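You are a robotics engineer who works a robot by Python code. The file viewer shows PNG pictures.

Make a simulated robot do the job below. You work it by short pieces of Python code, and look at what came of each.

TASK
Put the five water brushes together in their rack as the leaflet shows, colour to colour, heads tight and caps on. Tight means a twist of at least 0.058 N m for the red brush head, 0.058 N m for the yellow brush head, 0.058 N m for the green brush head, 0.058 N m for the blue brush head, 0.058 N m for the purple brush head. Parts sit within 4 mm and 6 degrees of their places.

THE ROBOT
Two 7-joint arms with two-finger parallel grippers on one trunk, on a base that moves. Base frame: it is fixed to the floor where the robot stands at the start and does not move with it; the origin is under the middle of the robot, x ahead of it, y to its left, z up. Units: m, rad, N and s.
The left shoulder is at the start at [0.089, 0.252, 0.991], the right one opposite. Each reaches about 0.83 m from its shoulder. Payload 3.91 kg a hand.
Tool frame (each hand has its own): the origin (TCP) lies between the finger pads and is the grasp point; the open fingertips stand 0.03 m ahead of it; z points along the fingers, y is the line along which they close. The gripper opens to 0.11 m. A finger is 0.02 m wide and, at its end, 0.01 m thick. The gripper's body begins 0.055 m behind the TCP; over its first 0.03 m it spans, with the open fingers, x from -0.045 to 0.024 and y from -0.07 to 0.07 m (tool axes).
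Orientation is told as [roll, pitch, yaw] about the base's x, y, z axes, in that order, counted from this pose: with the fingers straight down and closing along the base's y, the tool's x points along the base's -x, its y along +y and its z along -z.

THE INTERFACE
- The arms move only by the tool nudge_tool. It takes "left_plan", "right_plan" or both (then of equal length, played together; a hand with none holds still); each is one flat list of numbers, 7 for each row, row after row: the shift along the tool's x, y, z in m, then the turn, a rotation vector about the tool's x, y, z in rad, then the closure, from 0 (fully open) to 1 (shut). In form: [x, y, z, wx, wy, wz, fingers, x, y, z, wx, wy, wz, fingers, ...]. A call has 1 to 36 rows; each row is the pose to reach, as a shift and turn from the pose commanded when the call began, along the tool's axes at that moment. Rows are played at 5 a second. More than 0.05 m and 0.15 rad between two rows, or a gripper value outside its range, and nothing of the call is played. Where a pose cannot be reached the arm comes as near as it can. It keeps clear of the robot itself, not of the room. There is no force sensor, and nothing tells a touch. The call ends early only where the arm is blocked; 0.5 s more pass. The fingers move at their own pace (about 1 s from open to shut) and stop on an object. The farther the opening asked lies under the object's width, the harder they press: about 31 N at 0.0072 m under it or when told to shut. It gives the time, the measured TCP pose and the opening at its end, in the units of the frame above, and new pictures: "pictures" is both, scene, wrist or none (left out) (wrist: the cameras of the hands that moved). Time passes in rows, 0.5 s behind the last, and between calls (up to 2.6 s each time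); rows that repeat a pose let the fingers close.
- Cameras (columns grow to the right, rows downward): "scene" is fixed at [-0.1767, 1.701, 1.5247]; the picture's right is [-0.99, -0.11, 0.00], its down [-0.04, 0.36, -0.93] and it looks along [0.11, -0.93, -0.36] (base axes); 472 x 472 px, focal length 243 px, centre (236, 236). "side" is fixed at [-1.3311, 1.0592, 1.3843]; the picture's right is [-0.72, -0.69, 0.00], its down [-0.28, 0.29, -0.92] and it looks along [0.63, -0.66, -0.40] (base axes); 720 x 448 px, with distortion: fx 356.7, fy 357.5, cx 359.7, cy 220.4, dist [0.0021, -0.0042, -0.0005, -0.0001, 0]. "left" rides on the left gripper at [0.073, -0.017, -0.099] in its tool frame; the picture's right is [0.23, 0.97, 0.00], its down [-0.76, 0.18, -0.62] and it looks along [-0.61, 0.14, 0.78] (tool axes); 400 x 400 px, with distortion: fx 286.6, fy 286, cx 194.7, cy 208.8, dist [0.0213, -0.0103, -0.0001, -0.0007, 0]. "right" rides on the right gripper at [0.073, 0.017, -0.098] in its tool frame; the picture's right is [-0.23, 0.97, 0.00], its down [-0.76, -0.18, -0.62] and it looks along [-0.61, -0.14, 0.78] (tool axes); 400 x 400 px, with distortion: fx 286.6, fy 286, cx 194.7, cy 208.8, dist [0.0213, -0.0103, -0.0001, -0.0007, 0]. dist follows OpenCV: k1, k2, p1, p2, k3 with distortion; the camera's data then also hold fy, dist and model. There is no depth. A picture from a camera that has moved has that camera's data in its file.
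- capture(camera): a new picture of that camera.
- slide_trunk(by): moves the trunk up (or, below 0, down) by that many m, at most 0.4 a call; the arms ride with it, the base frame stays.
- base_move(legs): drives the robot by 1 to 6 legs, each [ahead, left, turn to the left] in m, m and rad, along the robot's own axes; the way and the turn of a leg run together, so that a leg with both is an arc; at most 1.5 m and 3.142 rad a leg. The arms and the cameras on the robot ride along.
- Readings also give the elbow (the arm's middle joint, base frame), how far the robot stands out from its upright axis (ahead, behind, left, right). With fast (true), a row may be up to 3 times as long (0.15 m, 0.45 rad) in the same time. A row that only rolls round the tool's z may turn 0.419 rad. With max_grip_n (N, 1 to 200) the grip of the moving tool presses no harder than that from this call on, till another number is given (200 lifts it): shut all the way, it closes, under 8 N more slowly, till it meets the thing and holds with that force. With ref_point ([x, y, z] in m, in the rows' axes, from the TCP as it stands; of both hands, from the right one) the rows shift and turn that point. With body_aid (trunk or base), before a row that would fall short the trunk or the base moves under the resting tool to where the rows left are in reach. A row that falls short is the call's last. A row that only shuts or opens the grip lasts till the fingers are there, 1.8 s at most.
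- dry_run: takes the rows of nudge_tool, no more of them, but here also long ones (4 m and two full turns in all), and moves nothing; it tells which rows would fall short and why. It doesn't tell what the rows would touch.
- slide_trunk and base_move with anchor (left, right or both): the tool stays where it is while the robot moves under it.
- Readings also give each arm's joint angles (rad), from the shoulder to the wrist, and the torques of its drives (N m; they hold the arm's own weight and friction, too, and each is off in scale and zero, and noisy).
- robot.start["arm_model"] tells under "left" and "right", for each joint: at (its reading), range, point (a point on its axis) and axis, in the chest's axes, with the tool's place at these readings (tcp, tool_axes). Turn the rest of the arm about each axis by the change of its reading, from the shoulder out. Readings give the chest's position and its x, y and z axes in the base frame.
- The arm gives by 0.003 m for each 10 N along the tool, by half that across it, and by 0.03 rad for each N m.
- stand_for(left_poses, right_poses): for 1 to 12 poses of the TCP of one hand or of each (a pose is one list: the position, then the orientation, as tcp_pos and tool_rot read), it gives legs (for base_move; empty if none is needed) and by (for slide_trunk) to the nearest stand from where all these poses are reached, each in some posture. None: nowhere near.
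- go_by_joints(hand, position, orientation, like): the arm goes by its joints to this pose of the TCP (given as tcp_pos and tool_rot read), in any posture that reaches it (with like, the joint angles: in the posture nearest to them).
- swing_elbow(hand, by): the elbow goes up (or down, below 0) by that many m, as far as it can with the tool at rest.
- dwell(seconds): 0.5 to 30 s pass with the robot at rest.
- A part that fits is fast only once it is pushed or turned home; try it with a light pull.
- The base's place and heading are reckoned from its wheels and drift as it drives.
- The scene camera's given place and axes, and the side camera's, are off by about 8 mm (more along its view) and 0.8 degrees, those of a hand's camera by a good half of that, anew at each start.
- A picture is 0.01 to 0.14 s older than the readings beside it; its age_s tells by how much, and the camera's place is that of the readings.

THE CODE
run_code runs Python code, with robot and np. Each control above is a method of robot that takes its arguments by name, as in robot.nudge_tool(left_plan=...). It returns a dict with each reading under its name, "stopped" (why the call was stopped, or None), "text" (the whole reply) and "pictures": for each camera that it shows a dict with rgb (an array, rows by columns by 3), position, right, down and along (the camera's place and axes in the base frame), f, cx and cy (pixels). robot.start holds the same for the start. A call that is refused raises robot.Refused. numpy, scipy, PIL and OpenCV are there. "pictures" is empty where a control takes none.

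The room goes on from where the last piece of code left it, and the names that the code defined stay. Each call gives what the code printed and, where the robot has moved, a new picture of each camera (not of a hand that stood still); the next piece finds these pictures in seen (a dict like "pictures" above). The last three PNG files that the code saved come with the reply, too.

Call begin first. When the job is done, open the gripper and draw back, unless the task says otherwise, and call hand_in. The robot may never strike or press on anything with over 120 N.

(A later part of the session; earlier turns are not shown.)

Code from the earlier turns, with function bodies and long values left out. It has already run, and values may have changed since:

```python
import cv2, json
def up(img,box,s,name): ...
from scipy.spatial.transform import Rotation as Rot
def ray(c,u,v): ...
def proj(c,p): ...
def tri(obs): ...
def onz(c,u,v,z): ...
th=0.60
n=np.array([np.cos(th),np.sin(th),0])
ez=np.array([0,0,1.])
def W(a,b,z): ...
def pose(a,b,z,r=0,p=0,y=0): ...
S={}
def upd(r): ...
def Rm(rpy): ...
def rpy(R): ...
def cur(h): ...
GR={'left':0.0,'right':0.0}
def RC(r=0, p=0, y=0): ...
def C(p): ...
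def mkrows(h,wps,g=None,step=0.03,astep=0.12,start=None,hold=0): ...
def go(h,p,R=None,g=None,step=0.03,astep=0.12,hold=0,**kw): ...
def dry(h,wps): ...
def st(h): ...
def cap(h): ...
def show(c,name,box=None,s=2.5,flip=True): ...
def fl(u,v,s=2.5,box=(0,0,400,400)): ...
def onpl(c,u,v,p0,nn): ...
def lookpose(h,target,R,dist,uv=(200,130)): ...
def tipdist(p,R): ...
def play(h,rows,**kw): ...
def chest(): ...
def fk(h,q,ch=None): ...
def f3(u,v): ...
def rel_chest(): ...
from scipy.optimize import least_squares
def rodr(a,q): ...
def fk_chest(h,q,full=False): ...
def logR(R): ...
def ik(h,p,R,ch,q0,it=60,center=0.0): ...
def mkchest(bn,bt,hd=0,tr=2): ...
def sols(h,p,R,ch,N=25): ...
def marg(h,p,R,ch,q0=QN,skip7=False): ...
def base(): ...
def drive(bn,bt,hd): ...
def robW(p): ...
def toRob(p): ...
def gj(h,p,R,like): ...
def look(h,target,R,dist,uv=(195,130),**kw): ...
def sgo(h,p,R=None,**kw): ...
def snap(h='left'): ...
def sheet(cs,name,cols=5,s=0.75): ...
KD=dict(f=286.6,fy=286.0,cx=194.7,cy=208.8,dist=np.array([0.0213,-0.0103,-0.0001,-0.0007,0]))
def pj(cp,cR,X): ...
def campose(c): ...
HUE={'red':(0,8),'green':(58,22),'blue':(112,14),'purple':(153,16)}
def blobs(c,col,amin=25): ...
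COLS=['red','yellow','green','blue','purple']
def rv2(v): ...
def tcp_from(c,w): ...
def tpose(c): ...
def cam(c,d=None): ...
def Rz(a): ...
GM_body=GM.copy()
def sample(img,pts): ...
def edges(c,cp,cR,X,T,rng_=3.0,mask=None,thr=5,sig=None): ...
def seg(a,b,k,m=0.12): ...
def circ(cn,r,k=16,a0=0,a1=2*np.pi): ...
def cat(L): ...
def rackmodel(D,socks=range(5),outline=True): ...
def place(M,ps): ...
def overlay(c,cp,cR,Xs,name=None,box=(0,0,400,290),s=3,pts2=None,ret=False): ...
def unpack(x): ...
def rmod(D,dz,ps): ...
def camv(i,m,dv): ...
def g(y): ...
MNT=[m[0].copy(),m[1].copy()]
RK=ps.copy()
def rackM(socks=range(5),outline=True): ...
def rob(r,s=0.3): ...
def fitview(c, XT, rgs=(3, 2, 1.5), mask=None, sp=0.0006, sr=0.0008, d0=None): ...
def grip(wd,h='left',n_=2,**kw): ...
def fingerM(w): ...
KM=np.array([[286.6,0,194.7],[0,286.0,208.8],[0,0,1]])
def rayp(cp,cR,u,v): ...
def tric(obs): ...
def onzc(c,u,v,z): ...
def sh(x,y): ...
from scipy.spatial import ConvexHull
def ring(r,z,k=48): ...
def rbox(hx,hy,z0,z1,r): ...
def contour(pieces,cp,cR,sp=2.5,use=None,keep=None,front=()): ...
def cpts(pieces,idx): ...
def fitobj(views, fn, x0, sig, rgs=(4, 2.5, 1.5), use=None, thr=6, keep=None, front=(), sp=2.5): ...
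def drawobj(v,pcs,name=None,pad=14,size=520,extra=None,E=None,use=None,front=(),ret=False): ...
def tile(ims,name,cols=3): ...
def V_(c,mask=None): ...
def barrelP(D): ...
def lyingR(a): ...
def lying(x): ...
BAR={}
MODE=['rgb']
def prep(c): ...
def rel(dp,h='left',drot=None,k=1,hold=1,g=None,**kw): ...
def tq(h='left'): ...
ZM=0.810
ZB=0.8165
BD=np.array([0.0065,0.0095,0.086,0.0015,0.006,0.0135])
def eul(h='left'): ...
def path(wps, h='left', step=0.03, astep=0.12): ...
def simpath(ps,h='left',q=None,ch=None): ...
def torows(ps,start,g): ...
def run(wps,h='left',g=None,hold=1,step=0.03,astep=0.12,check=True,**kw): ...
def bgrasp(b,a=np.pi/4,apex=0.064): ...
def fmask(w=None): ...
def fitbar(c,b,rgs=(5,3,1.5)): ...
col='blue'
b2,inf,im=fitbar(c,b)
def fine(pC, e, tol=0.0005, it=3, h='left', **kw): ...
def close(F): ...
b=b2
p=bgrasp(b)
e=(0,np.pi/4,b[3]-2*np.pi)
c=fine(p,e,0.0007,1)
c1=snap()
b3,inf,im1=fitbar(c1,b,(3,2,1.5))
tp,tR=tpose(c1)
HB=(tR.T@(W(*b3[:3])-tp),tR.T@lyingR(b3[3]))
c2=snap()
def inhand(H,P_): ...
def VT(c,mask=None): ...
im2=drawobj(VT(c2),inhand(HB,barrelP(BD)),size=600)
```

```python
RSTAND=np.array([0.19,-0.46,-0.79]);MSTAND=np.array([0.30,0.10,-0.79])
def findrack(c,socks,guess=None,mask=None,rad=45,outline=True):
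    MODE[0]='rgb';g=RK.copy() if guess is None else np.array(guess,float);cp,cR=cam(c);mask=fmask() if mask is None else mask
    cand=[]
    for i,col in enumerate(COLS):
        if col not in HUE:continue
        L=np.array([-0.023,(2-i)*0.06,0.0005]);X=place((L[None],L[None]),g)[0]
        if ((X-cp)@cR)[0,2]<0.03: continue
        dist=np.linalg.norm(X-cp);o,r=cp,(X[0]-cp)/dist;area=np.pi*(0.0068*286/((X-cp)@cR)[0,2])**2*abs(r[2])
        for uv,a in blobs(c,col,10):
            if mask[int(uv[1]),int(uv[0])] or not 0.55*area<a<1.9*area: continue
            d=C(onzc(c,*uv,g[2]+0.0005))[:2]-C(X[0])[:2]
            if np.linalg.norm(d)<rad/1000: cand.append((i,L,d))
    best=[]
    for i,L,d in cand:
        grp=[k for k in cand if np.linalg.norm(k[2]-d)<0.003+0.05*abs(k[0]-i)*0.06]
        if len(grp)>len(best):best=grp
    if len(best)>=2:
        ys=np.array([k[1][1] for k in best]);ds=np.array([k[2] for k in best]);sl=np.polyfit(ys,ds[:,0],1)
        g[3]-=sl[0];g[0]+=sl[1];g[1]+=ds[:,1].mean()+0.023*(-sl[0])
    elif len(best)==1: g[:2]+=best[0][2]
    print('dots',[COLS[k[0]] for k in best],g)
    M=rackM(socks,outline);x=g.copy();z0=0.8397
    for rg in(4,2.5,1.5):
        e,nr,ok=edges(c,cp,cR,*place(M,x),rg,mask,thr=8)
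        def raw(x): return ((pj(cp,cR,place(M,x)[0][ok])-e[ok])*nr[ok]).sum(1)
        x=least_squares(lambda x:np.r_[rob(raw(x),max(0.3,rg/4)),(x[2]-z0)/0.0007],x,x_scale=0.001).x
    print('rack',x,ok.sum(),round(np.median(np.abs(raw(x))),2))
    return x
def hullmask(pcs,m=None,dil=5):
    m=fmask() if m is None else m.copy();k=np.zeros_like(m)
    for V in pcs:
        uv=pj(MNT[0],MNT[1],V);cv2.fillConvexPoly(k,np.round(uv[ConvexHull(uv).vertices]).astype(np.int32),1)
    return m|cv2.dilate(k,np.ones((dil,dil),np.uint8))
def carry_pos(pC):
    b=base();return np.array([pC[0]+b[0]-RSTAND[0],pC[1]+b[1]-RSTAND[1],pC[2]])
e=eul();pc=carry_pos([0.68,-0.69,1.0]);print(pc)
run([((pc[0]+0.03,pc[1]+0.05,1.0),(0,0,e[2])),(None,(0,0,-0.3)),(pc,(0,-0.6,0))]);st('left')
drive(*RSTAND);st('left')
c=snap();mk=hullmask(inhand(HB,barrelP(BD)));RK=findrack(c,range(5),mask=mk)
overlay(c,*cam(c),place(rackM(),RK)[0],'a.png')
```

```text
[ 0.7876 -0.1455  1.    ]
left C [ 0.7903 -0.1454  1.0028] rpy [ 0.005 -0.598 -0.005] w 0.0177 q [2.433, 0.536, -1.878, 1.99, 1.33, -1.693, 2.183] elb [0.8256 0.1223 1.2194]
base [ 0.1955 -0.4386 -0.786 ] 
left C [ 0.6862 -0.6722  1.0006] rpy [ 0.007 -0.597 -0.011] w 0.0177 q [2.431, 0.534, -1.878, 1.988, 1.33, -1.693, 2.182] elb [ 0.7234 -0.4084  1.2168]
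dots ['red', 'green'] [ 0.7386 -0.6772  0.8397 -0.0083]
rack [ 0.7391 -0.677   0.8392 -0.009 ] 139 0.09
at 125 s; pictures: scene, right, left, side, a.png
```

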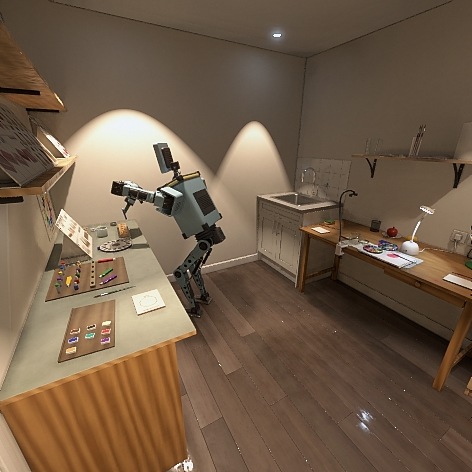

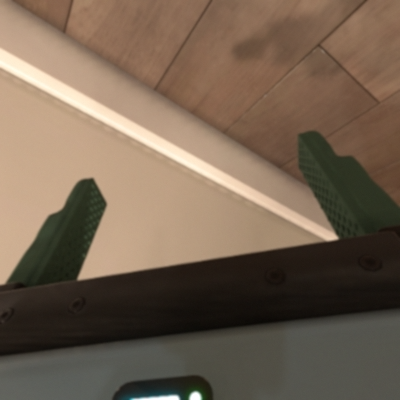

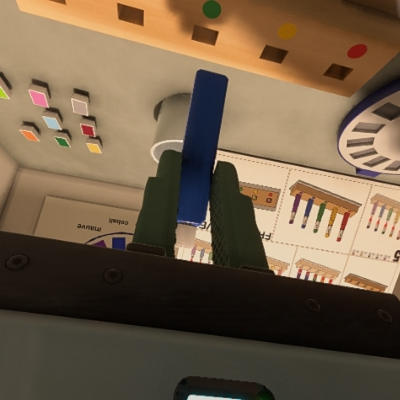

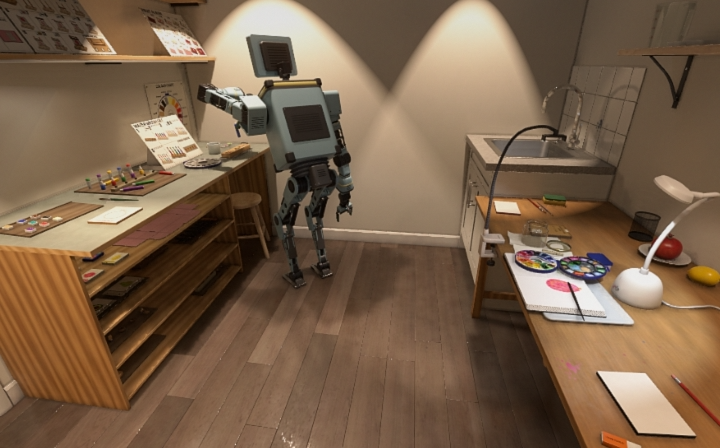

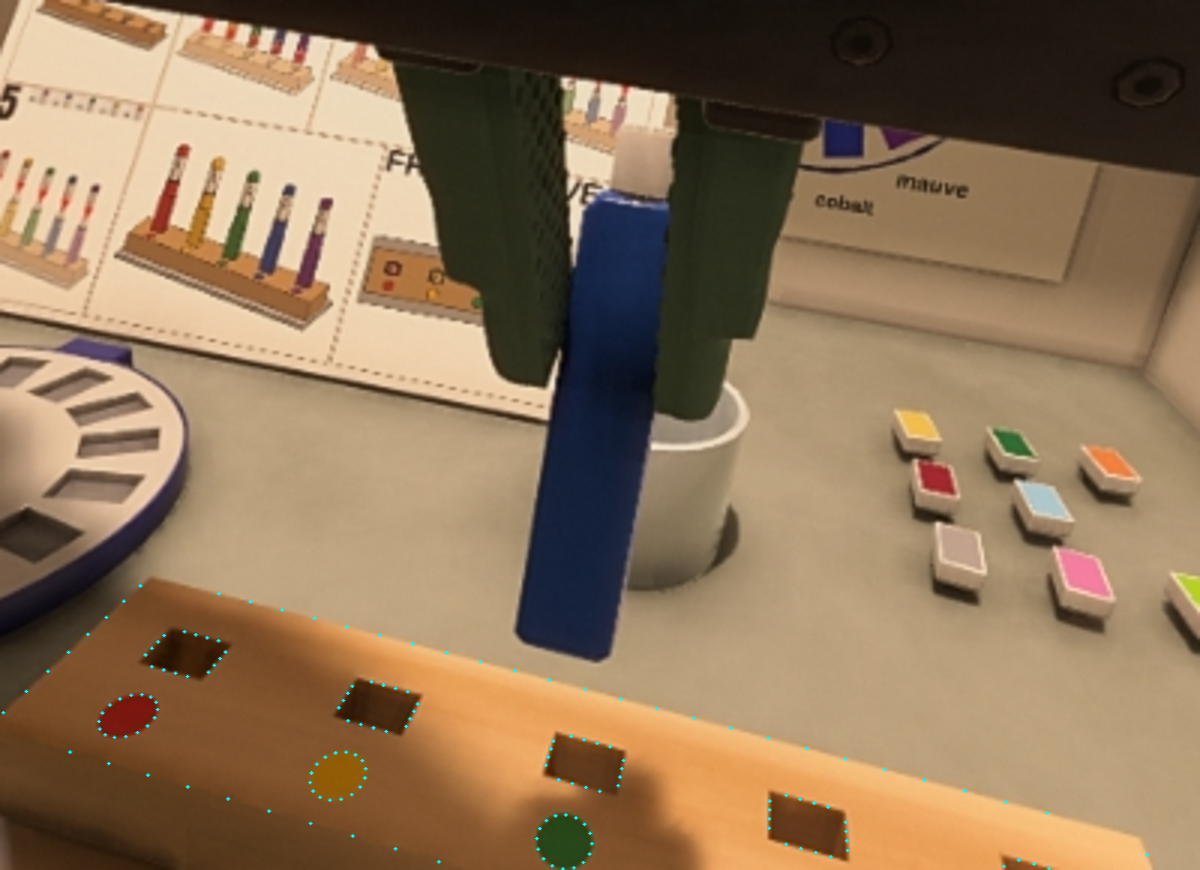

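```python
def adjH(H,x): return (H[0]+H[1]@x[:3],H[1]@rv2(x[3:6]))
def fitbarH(c,H,sig=(.0005,.001,.001,.01,.004,.002),hy=0.0,rgs=(3,2,1.5),keep=None):
    MODE[0]='rgb'
    def fn(x):
        D=BD.copy();D[1]+=x[6];D[2]+=x[7];return inhand(adjH(H,x),barrelP(D))
    x,inf=fitobj([VT(c)],fn,np.zeros(8),list(sig)+[hy,0.001 if hy else 0],rgs=rgs,keep=keep)
    print('inhand',np.round(x*1000,2),inf['n'],inf['med'],inf['sd']);return adjH(H,x),x,drawobj(VT(c),fn(x),size=600)
H2,x,im=fitbarH(c,HB,hy=0.0006)
def sockpose(i,dz):
    Rr=Rz(th+RK[3]);return W(*RK[:3])+Rr@np.array([0,(2-i)*0.06,dz]),Rr@np.diag([-1.,-1,1])
def toolfor(H,po,Ro):
    R=Ro@H[1].T;return po-R@H[0],R
def ce(p,R,yaw0=0):
    e=rpy(Rz(-th)@R);e[2]+=2*np.pi*np.round((yaw0-e[2])/(2*np.pi));return C(p),e
pC,e=ce(*toolfor(H2,*sockpose(3,0.03)));print(pC,e)
run([(pC+[0,0,0.02],e),(pC-[0,0,0.02],e,0.01)])
c=snap();mk=hullmask(inhand(H2,barrelP(BD)))
RK=findrack(c,range(5),mask=mk,rad=10)
overlay(c,*cam(c),place(rackM(),RK)[0],'b.png');im.save('a.png')
```

```text
inhand [-0.02 -0.49 -0.16 -5.8  -0.16  0.06 -0.49  0.02] 94 0.12 [0.45 0.11 0.32 2.56 3.98 2.   0.06 0.35]
[ 0.7162 -0.7371  0.9468] [ 0.0023 -0.7805 -0.0099]
dots ['green', 'blue', 'purple'] [ 0.7384 -0.6777  0.8392  0.0063]
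rack [ 0.7386 -0.6782  0.8396 -0.0078] 114 0.14
at 126 s; pictures: scene, left, side, b.png, a.png
```

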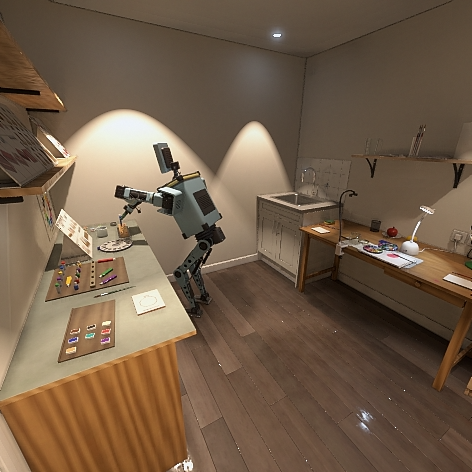

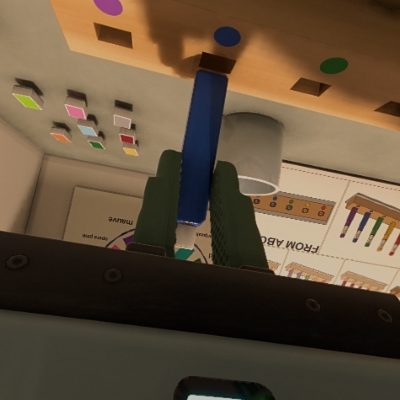

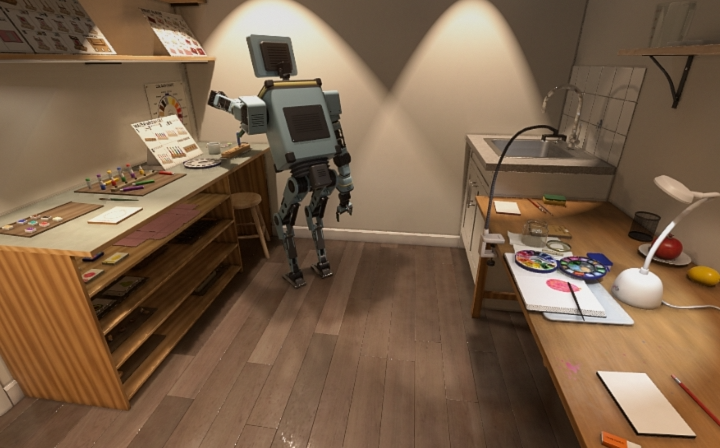

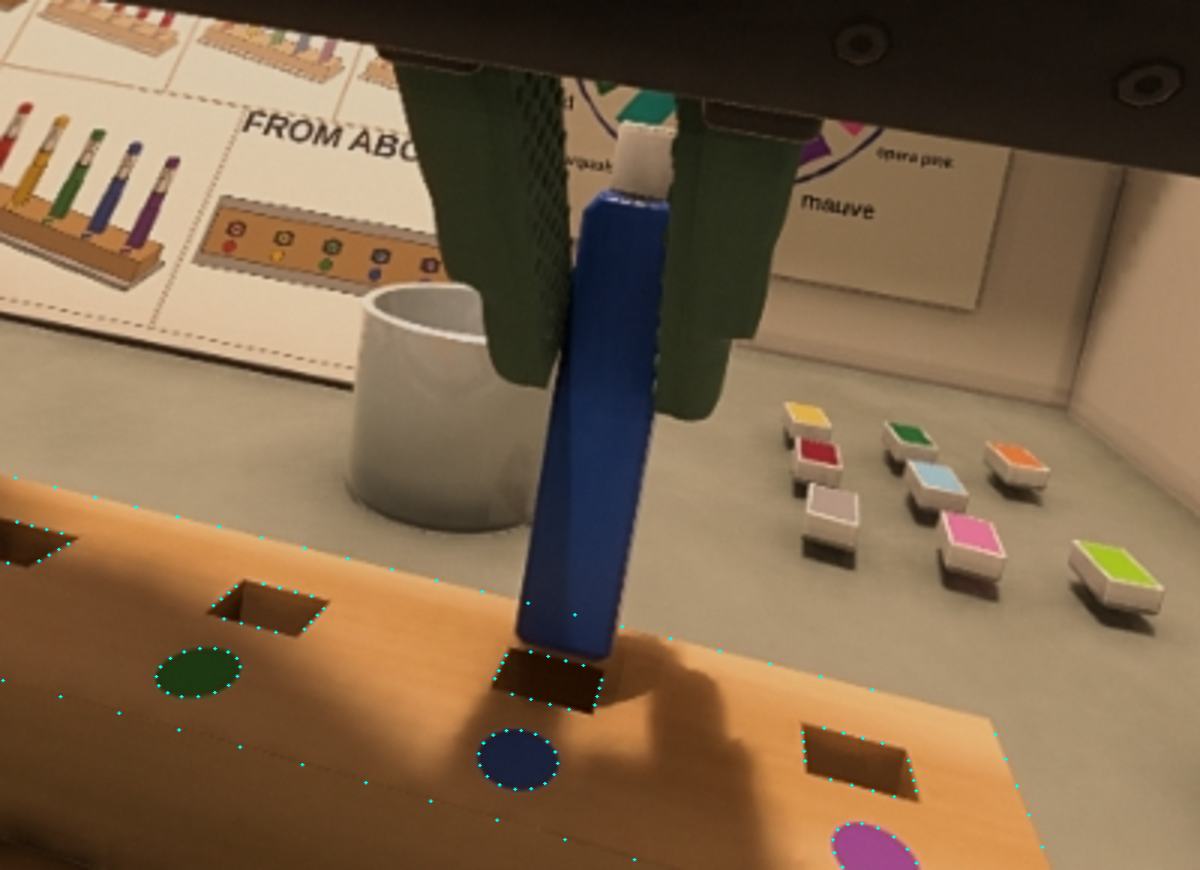

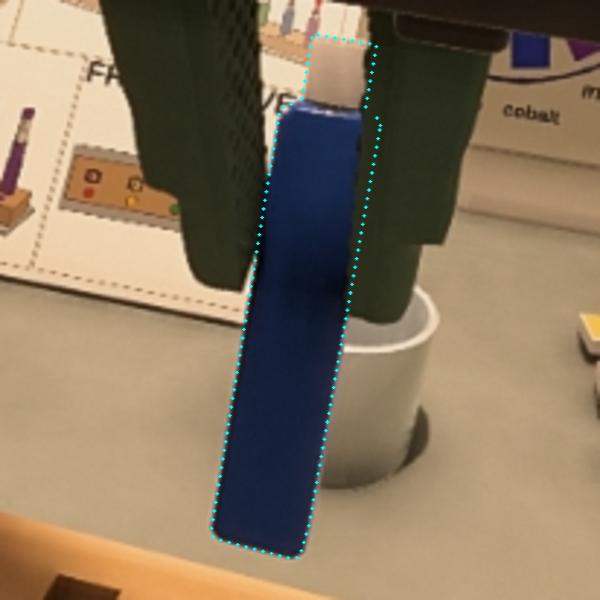

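```python
BD=np.array([0.006,0.009,0.086,0.0015,0.006,0.0135]);ZB=0.816
HB=(H2[0]+H2[1]@np.array([-0.0003,0,0]),H2[1])
def vis(XT,mk,rgs=(3,1.5)):
    MODE[0]='rgb';c=snap();p,R,d,q_=fitview(c,XT,rgs,mk);return c,p,R,q_
def mv(R,dp,w=None,k=None,hold=1,g=None,**kw):
    d=R.T@np.array(dp,float);w=np.zeros(3) if w is None else np.array(w);g=GR['left'] if g is None else g
    k=k or max(1,int(np.ceil(np.linalg.norm(d)/0.004)),int(np.ceil(np.linalg.norm(w)/0.05)))
    rows=[list(d*i/k)+list(w*i/k)+[g] for i in list(range(1,k+1))+[k]*hold]
    return play('left',rows,**kw)
def servo(H,po,Ro,XT,mk,tol=0.0003,it=6,rtol=0.006,ztol=0.001,gain=0.8,quiet=False):
    for k in range(it+1):
        c,p,R,q_=vis(XT,mk);foot=p+R@H[0];er=po-foot;w=logR(R.T@Ro@H[1].T)
        if not quiet or k==it: print('  servo',np.round(C(er)*1000,2),np.round(w*1000,1),q_)
        if (np.linalg.norm(er[:2])<tol and abs(er[2])<ztol and np.linalg.norm(w)<rtol) or k==it:break
        if np.linalg.norm(w)<rtol*0.6:w=w*0
        gn=1.0 if np.linalg.norm(er)>0.0015 else gain
        R2=R@rv2(w*gn);mv(R,foot+er*gn-R2@H[0]-p,w*gn)
    if quiet and k<it: print('  servo',k,np.round(C(er)*1000,2),np.round(w*1000,1),q_)
    return c,p,R
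def descend(H,po,XT,mk,steps,maxlag=0.002,corr=0.6,lim=0.0015):
    c,p,R,q_=vis(XT,mk);z0=(p+R@H[0])[2];cmd=0;tot=np.zeros(3);lag=0
    for s_ in steps:
        er=po-(p+R@H[0]);er[2]=0;er*=corr if np.linalg.norm(er)>0.00025 else 0
        if np.linalg.norm(tot+er)>lim: er*=0
        tot+=er;mv(R,er-ez*s_);cmd+=s_
        c,p,R,q_=vis(XT,mk);f_=p+R@H[0];lag=cmd-(z0-f_[2])
        print('  at',np.round(C(f_-po)*1000,2),'lag %.1f'%(lag*1000),tq()[:6],q_)
        if lag>maxlag:break
    return c,p,R,lag
XT=place(rackM(),RK);mk=hullmask(inhand(HB,barrelP(BD)))
c,p,R=servo(HB,*sockpose(3,0.002),XT,mk)
im0=drawobj(VT(c),inhand(HB,barrelP(BD)),size=700)
c,p,R,lag=descend(HB,sockpose(3,0)[0],XT,mk,[0.002,0.002,0.003,0.003])
tile([im0,drawobj(VT(c),inhand(HB,barrelP(BD)),size=700)],'a.png')
```

```text
servo [ 0.99  1.84 -8.45] [-3.5 -2.6 -4.5] (115, 0.14)
  servo [-0.86  1.07  0.15] [0.9 4.8 4.9] (117, 0.14)
  servo [ 0.04 -0.4  -1.09] [ 3.6 -3.8  1.7] (118, 0.12)
  servo [-0.33 -0.2   0.06] [-1.8  2.   0.9] (118, 0.14)
  servo [0.22 0.76 0.23] [-0.6  1.2  0.1] (117, 0.14)
  servo [-0.13 -0.13  0.36] [-0.8  1.   0.5] (120, 0.11)
  at [-0.24  0.24 -0.15] lag 0.2 [17.24  0.1   6.62 -1.11 -0.7  -0.38] (113, 0.12)
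  at [-0.53  0.33 -2.47] lag -0.1 [18.11  0.46  6.95 -0.8  -0.69 -0.39] (114, 0.13)
  at [-0.52 -0.22 -5.34] lag 0.0 [18.3   1.13  6.56 -1.26 -0.81 -0.44] (114, 0.13)
  at [-0.52  0.56 -8.07] lag 0.3 [18.14  0.98  6.47 -1.02 -0.82 -0.48] (110, 0.14)
at 131 s; pictures: scene, left, side, a.png
```

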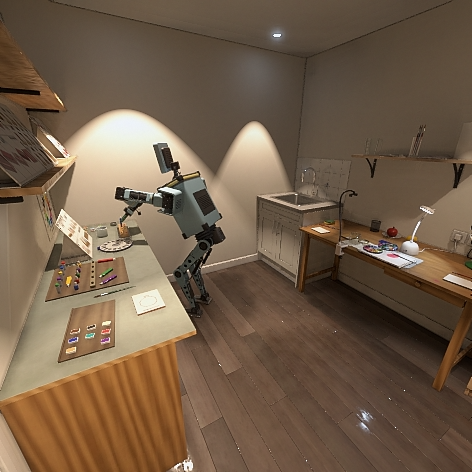

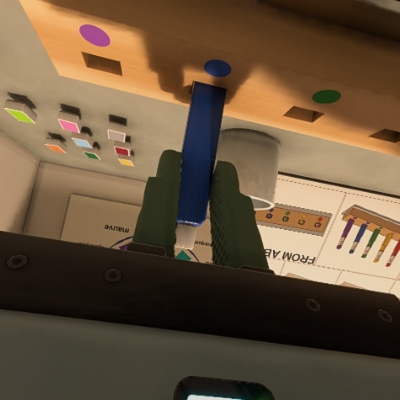

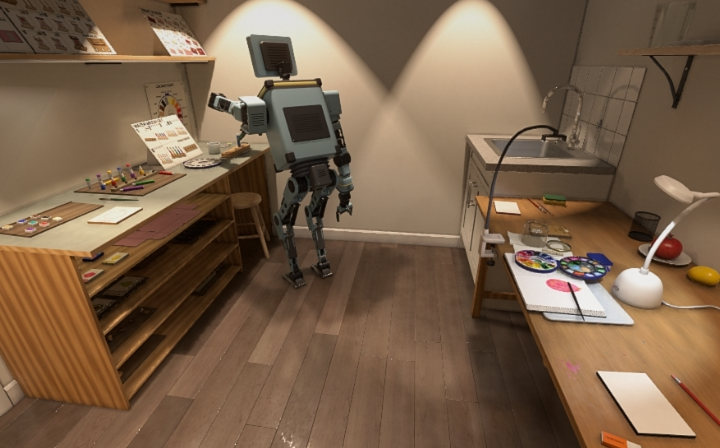

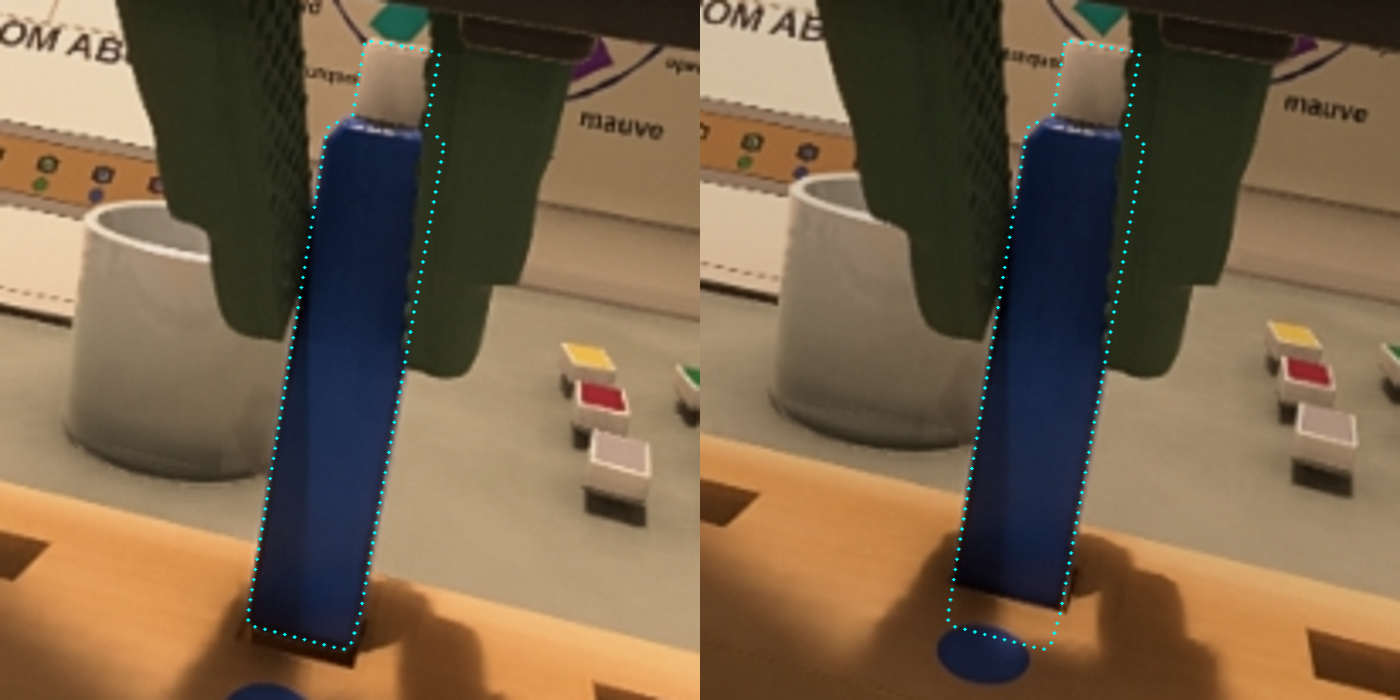

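```python
c,p,R,lag=descend(HB,sockpose(3,0)[0],XT,mk,[0.003]*4+[0.002]*8,maxlag=0.0025)
tile([drawobj(VT(c),inhand(HB,barrelP(BD)),size=700)],'a.png')
```

```text
at [ -0.44   0.17 -10.82] lag 0.2 [18.21  1.53  6.21 -1.06 -0.97 -0.51] (109, 0.16)
  at [ -0.49  -0.27 -13.63] lag 0.4 [18.01  1.39  6.24 -1.01 -0.95 -0.52] (104, 0.14)
  at [ -0.17  -0.18 -17.5 ] lag -0.4 [18.7   1.75  6.19 -1.79 -1.11 -0.58] (101, 0.13)
  at [ -0.21   0.33 -20.3 ] lag -0.2 [17.98  1.57  5.83 -1.36 -0.97 -0.67] (102, 0.12)
  at [  0.81   0.05 -21.94] lag 0.1 [18.53  1.63  5.45 -1.25 -1.12 -0.8 ] (103, 0.12)
  at [  0.81  -0.4  -23.42] lag 0.6 [17.91  1.12  5.95 -1.49 -1.   -0.55] (102, 0.12)
  at [  0.74   0.21 -25.93] lag 0.1 [17.84  0.87  5.84 -1.51 -0.86 -0.5 ] (104, 0.14)
  at [  0.81   0.29 -27.5 ] lag 0.6 [16.76  0.2   6.16 -0.69 -0.67 -0.25] (107, 0.16)
  at [  0.74   0.21 -27.5 ] lag 2.6 [15.96  0.27  5.17  0.03 -0.27  0.  ] (108, 0.16)
at 136 s; pictures: scene, left, side, a.png
```

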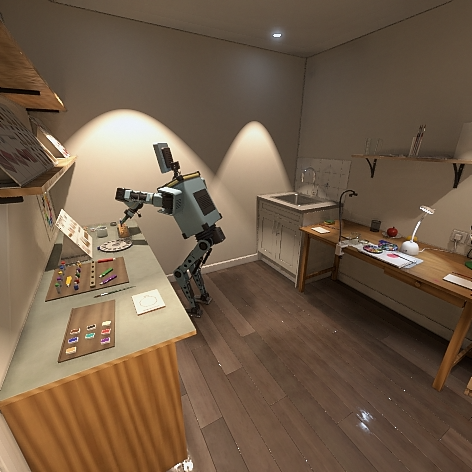

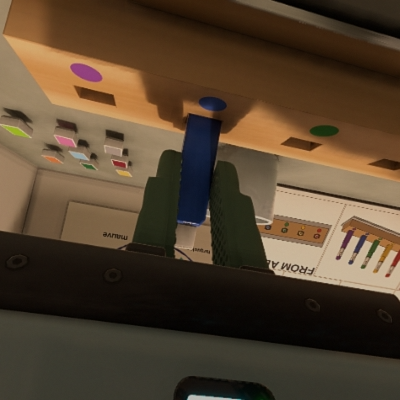

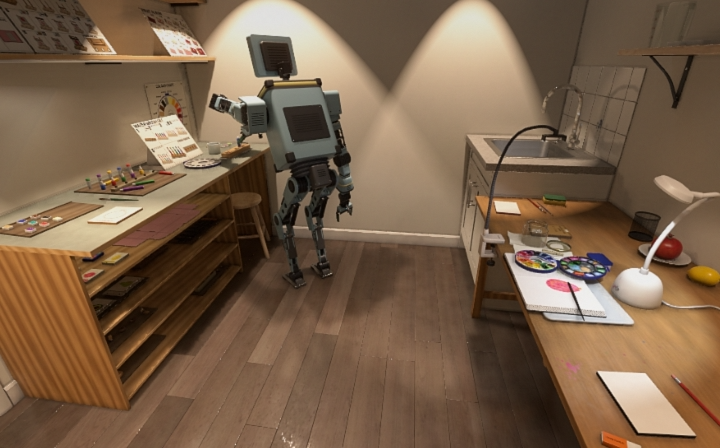

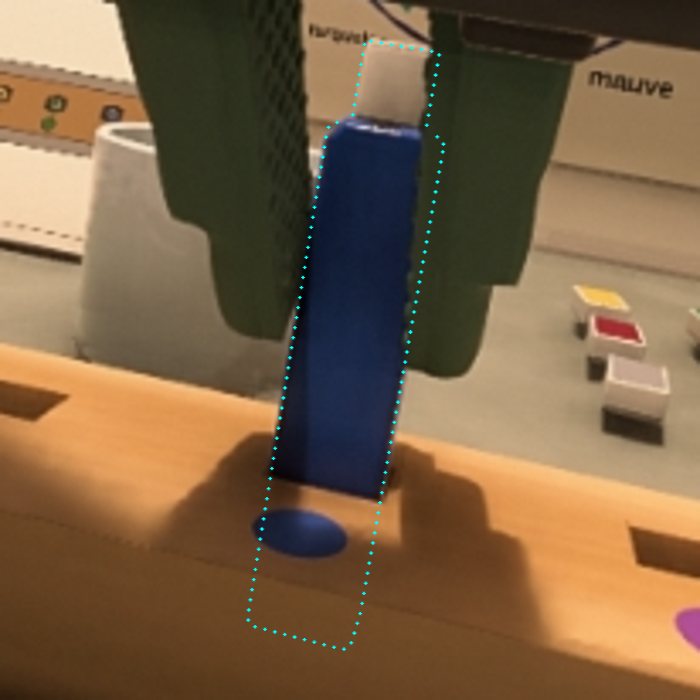

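```python
c,p,R,lag=descend(HB,sockpose(3,0)[0],XT,mk,[0.0015]*2,maxlag=0.01,corr=0)
im0=drawobj(VT(c),inhand(HB,barrelP(BD)),size=600)
c,p,R,lag=descend(HB,sockpose(3,0)[0],XT,mk,[-0.0025,-0.0025,-0.0015,-0.0015],maxlag=0.01,corr=0)
tile([im0,drawobj(VT(c),inhand(HB,barrelP(BD)),size=600)],'a.png')
```

```text
at [  0.8    0.18 -27.57] lag 1.4 [15.01  0.07  5.33  0.11  0.08  0.37] (107, 0.15)
  at [  0.91   0.08 -27.66] lag 2.8 [13.18 -0.04  4.32  0.49  0.35  0.83] (107, 0.17)
  at [  0.86  -0.06 -27.59] lag -2.4 [15.11  0.61  5.44  0.08  0.    0.74] (108, 0.14)
  at [  0.76  -0.14 -27.46] lag -4.8 [18.08  0.76  7.11  0.21 -0.36 -0.2 ] (104, 0.11)
  at [  0.42  -0.09 -26.64] lag -5.5 [18.08  1.28  6.95 -0.23 -0.54 -0.33] (104, 0.12)
  at [  0.5   -0.12 -24.92] lag -5.3 [18.43  1.06  6.94 -0.37 -0.49 -0.47] (103, 0.14)
at 140 s; pictures: scene, side, a.png
```

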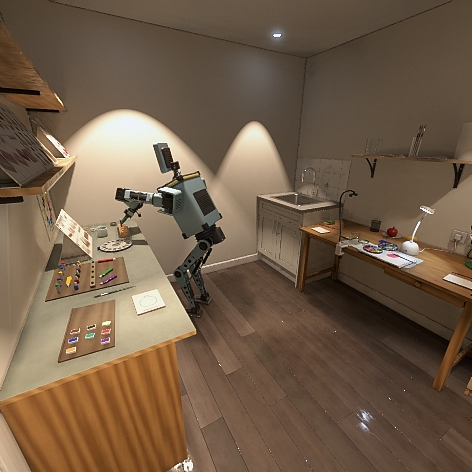

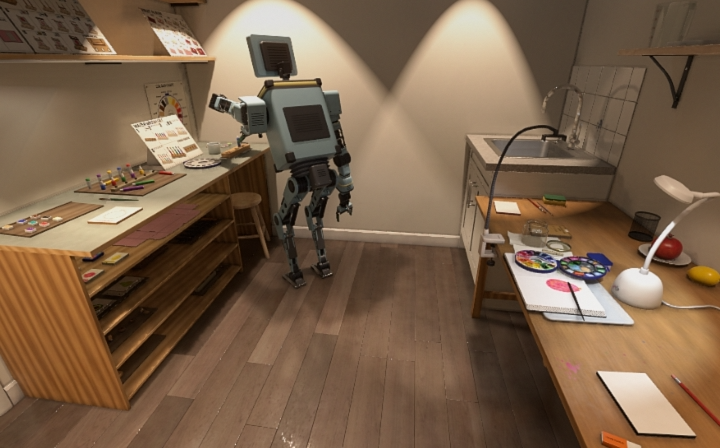

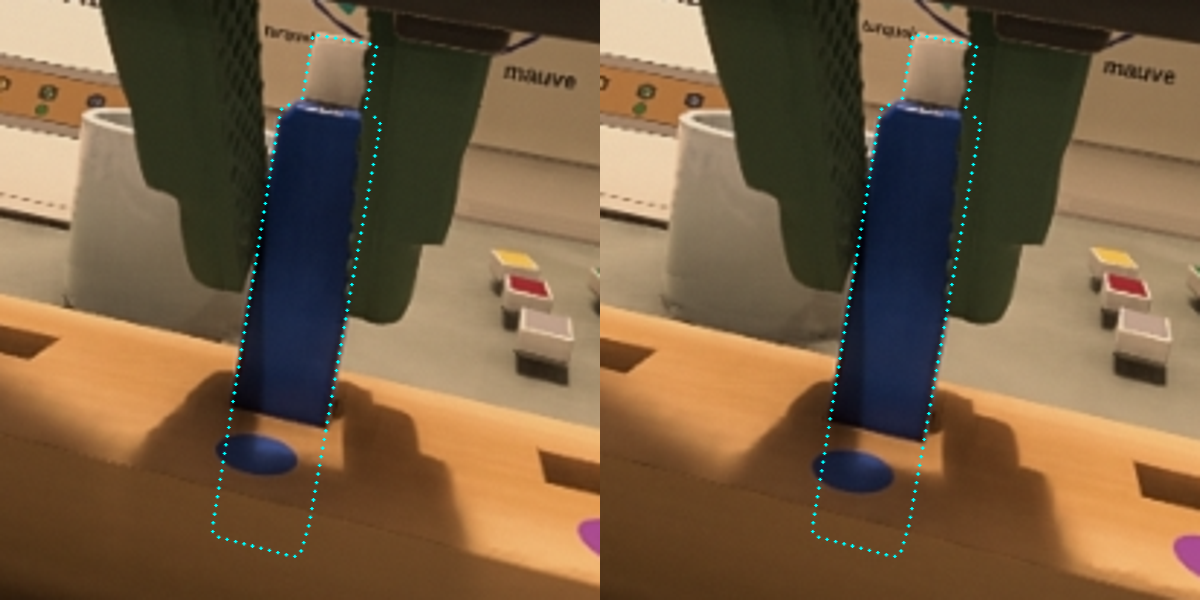

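```python
c,p,R=servo(HB,*sockpose(3,-0.0262),XT,mk,tol=0.0004,ztol=0.0006,quiet=True)
c,p,R,lag=descend(HB,sockpose(3,0)[0],XT,mk,[0.0017],maxlag=0.01,corr=0)
grip(0.024,max_grip_n=20);grip(0.04)
p,R=cur('left');mv(R,-n*0.045+ez*0.025,k=4)
c=snap()
def standing(i,D=None):
    def fn(x):
        po,Ro=sockpose(i,-0.0277);R=Ro@rv2(x[3:6]);o=po+Ro@x[:3]
        return [V@R.T+o for V in barrelP(BD if D is None else D)]
    return fn
MODE[0]='rgb';p,R,d,q_=fitview(c,XT,(3,1.5),fmask());v=(c,p+R@MNT[0],R@MNT[1],fmask())
x,inf=fitobj([v],standing(3),np.zeros(6),[.0005,.001,.001,.03,.005,0.01],keep=lambda X,x:X[:,2]>RK[2]+0.002);print(x*1000,inf['n'],inf['med'])
drawobj(v,standing(3)(x),'a.png',size=700)
```

```text
servo 4 [ 0.24 -0.01  0.55] [ 2.  -3.7 -0.6] (106, 0.14)
  at [ -0.31  -0.24 -27.42] lag 1.0 [17.12 -1.51  7.02  0.56 -0.12  0.09] (105, 0.14)
[ 0.2758 -0.0045  0.5535 -0.3531  1.5989 -8.3336] 82 0.36
at 145 s; pictures: scene, left, side, a.png
```

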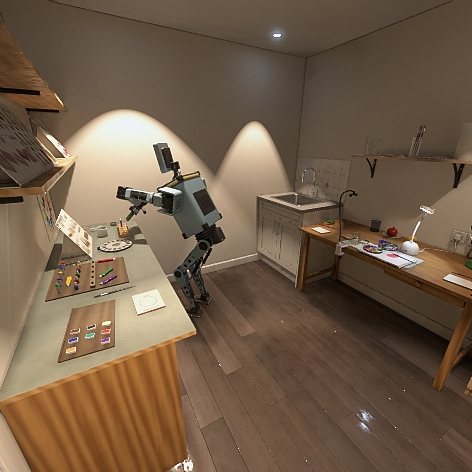

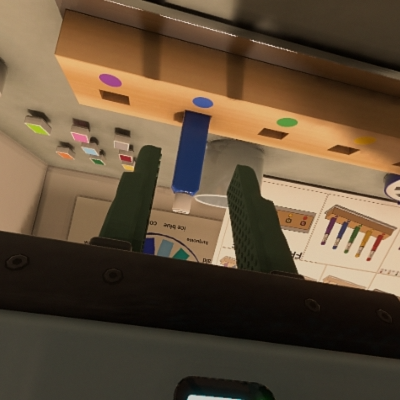

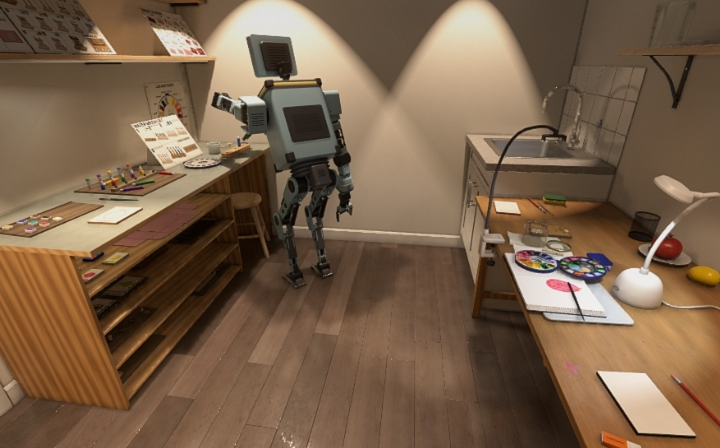

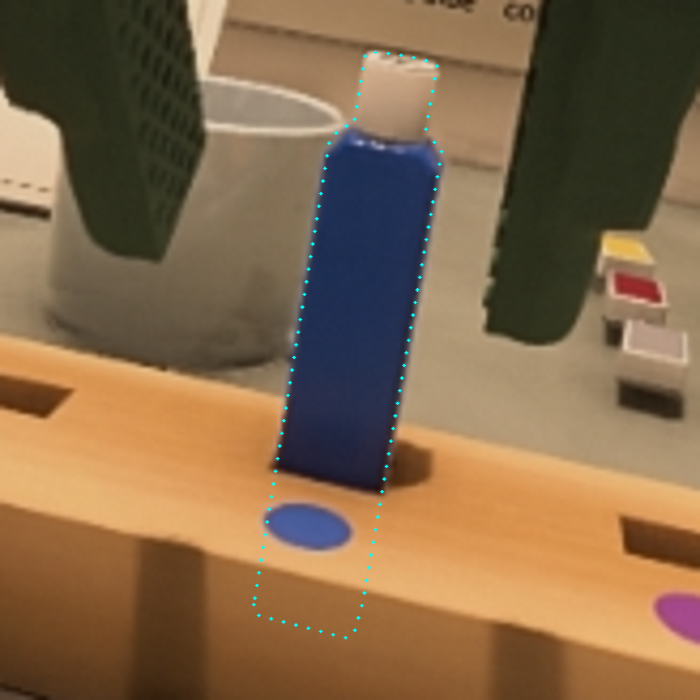

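```python
HUE['yellow']=(21,6)
def colmask(c,col):
    hsv=cv2.cvtColor(c['rgb'],cv2.COLOR_RGB2HSV).astype(float);h0,dh=HUE[col];d=np.abs((hsv[...,0]-h0+90)%180-90)
    smin={'red':140,'yellow':175}.get(col,60)
    return ((d<dh*(0.6 if col=='red' else 1))&(hsv[...,1]>smin)&(hsv[...,2]>30)).astype(np.uint8)
def backp(c,uv,z):
    cp,cR=cam(c);q=cv2.undistortPoints(uv.reshape(-1,1,2).astype(float),KM,KD['dist'])[:,0];r=np.c_[q,np.ones(len(q))]@cR.T
    return C(cp+r*((z-cp[2])/r[:,2])[:,None])
def findbar(c,col,b):
    m=colmask(c,col)&(1-fmask());m=cv2.morphologyEx(m,cv2.MORPH_CLOSE,np.ones((3,3),np.uint8))
    N,lab,stt,cen=cv2.connectedComponentsWithStats(m);u=np.array([np.cos(b[3]),np.sin(b[3])]);best=None
    for i in range(1,N):
        if stt[i,4]<250:continue
        Pp=backp(c,np.argwhere(lab==i)[:,::-1],0.8195)[:,:2]
        if np.linalg.norm(Pp.mean(0)-(b[:2]+0.043*u))>0.035:continue
        if best is None or len(Pp)>len(best):best=Pp
    w,v=np.linalg.eigh(np.cov(best.T));a=v[:,1]*np.sign(v[:,1]@u);s_=(best-best.mean(0))@a
    o=best.mean(0)+a*((np.percentile(s_,0.5)+np.percentile(s_,99.5))/2-0.043)
    ang=b[3]+np.arctan2(u[0]*a[1]-u[1]*a[0],u@a)
    print('blob',col,o,round(ang,3),'len',round(np.ptp(s_),4))
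    return np.array([o[0],o[1],ZB,ang])
def to_mat(stand=None,e=(0,0,-0.8)):
    e0=eul();p=C(cur('left')[0])
    run([((p[0],p[1],max(p[2],1.03)),e0),(carry_pos([0.69,-0.67,1.03]),(0,0,e0[2])),(None,e)])
    drive(*(MSTAND if stand is None else stand))
def viewpose(tg,e,d,uv=(195,120),z=0.82):
    return C(lookpose('left',W(tg[0],tg[1],z),RC(*e),d,uv)),e
def bcenter(b): return b[:2]+0.045*np.array([np.cos(b[3]),np.sin(b[3])])
def hover_bar(col,yw=-2*np.pi):
    b=BAR[col];e=(0,0,b[3]+yw)
    pv,_=viewpose(bcenter(b),e,0.25);run([(pv,None),(None,e)],g=0.0)
    c=snap();b=findbar(c,col,b);b,inf,im0=fitbar(c,b);print(b,inf['n'],inf['med'])
    p=bgrasp(b);e=(0,np.pi/4,b[3]+yw)
    run([(p+[0,0,0.1],e),(p+[0,0,0.035],e)],g=1-0.038/0.11)
    c=snap();b,inf,im=fitbar(c,b,(3,2,1.5));print(b,inf['n'],inf['med']);BAR[col]=b;tile([im0,im],'a.png')
to_mat()
hover_bar('red')
```

```text
base [ 0.3053  0.0983 -0.787 ] 
blob red [ 0.9264 -0.136 ] 3.038 len 0.0893
[ 0.9262 -0.1372  0.816   3.0245] 101 0.19
[ 0.9256 -0.1376  0.816   3.0241] 137 0.19
at 159 s; pictures: scene, right, left, side, a.png
```

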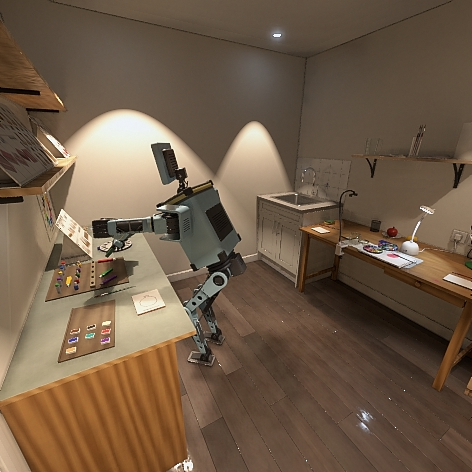

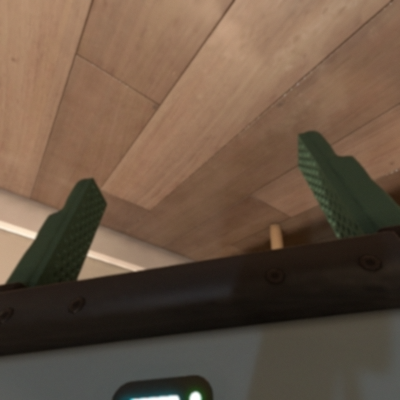

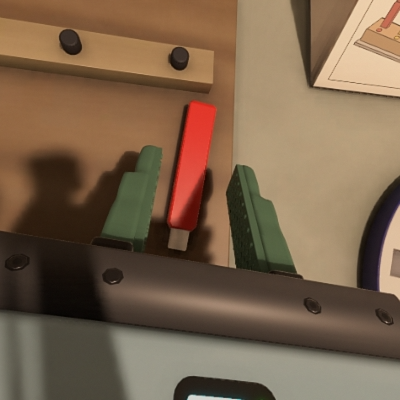

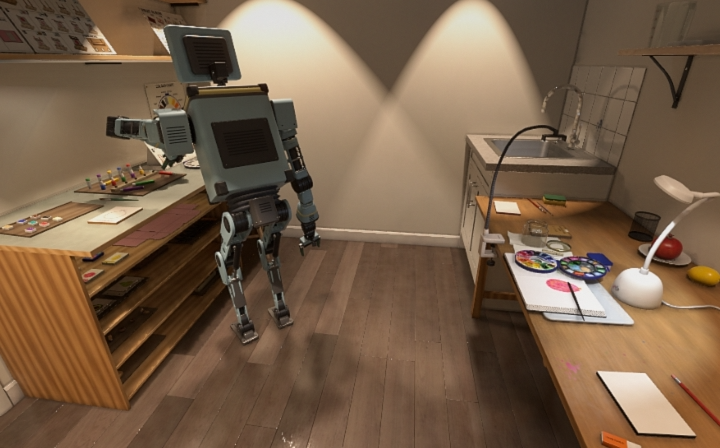

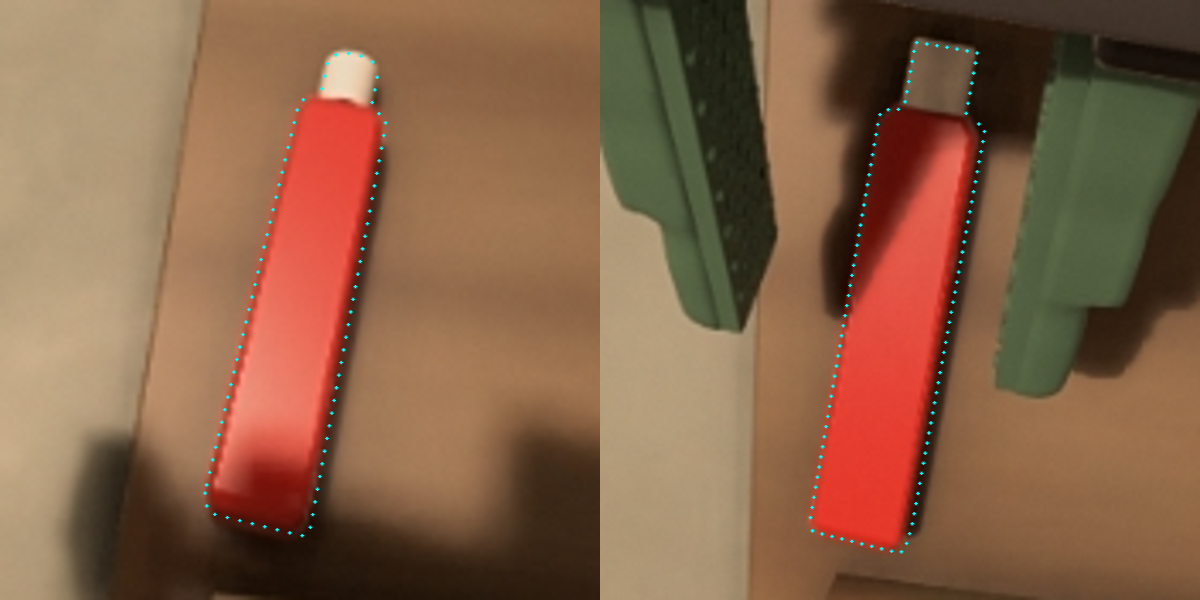

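```python
FREE=[0,1,2,4]
def grasp_bar(col,yw=-2*np.pi):
    global HB
    b=BAR[col];p=bgrasp(b);e=(0,np.pi/4,b[3]+yw)
    fine(p+[0,0,0.005],e,0.001,2);c=fine(p,e,0.0007,1)
    w=close(20);c1=snap();assert 0.0165<w<0.019,w
    b3,inf,im1=fitbar(c1,b,(3,2,1.5))
    tp,tR=tpose(c1);o=tR.T@(W(*b3[:3])-tp);Rb=tR.T@lyingR(b3[3])
    zb=Rb[:,2].copy();zb[1]=0;zb/=np.linalg.norm(zb);yb=np.array([0,-1.,0]);o[1]=0
    HB=(o,np.stack([np.cross(yb,zb),yb,zb],1));print('w',w,'HB',o*1000,zb)
    rel([0,0,0.06],k=4)
def bar_to_rack(i):
    global HB,RK,XT,mk
    e=eul();pc=carry_pos([0.67,-0.69,1.01])
    run([((pc[0]+0.03,pc[1]+0.05,1.0),(0,0,e[2])),(None,(0,0,-0.3)),(pc,(0,-0.5,0))])
    drive(*RSTAND)
    c=snap();mk=hullmask(inhand(HB,barrelP(BD)));RK=findrack(c,FREE,mask=mk)
    im0=overlay(c,*cam(c),place(rackM(FREE),RK)[0],s=2)
    HB,x,im=fitbarH(c,HB,sig=(.0002,.0005,.001,.005,.002,.002))
    pC,e=ce(*toolfor(HB,*sockpose(i,0.01)))
    run([((C(cur('left')[0])[0],pC[1],1.01),e),(pC+[0,0,0.06],e),(pC,e,0.015)])
    c=snap();mk=hullmask(inhand(HB,barrelP(BD)));RK=findrack(c,FREE,mask=mk,rad=8)
    XT=place(rackM(FREE),RK)
    c,p,R=servo(HB,*sockpose(i,0.002),XT,mk,tol=0.0004,quiet=True)
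    tile([im0,drawobj(VT(c),inhand(HB,barrelP(BD)),size=580)],'a.png')
grasp_bar('red');bar_to_rack(0)
```

```text
w 0.0181 HB [38.7965  0.     69.8519] [-0.7068  0.     -0.7074]
base [ 0.1935 -0.448  -0.785 ] 
dots ['red', 'yellow', 'green', 'blue'] [ 0.7407 -0.6738  0.8396 -0.0048]
rack [ 0.7406 -0.6738  0.8399 -0.0051] 162 0.07
inhand [ 0.09 -0.29  0.06 -0.58  0.1  -0.31  0.    0.  ] 95 0.23 [0.19 0.09 0.18 1.97 1.99 1.99 0.   0.  ]
dots ['red'] [ 0.74   -0.6749  0.8399 -0.0051]
rack [ 0.7411 -0.6748  0.8393 -0.0052] 78 0.14
  servo [ 0.88  0.3  -0.05] [ 1.2 -1.2  0.5] (77, 0.16)
at 181 s; pictures: scene, right, left, side, a.png
```

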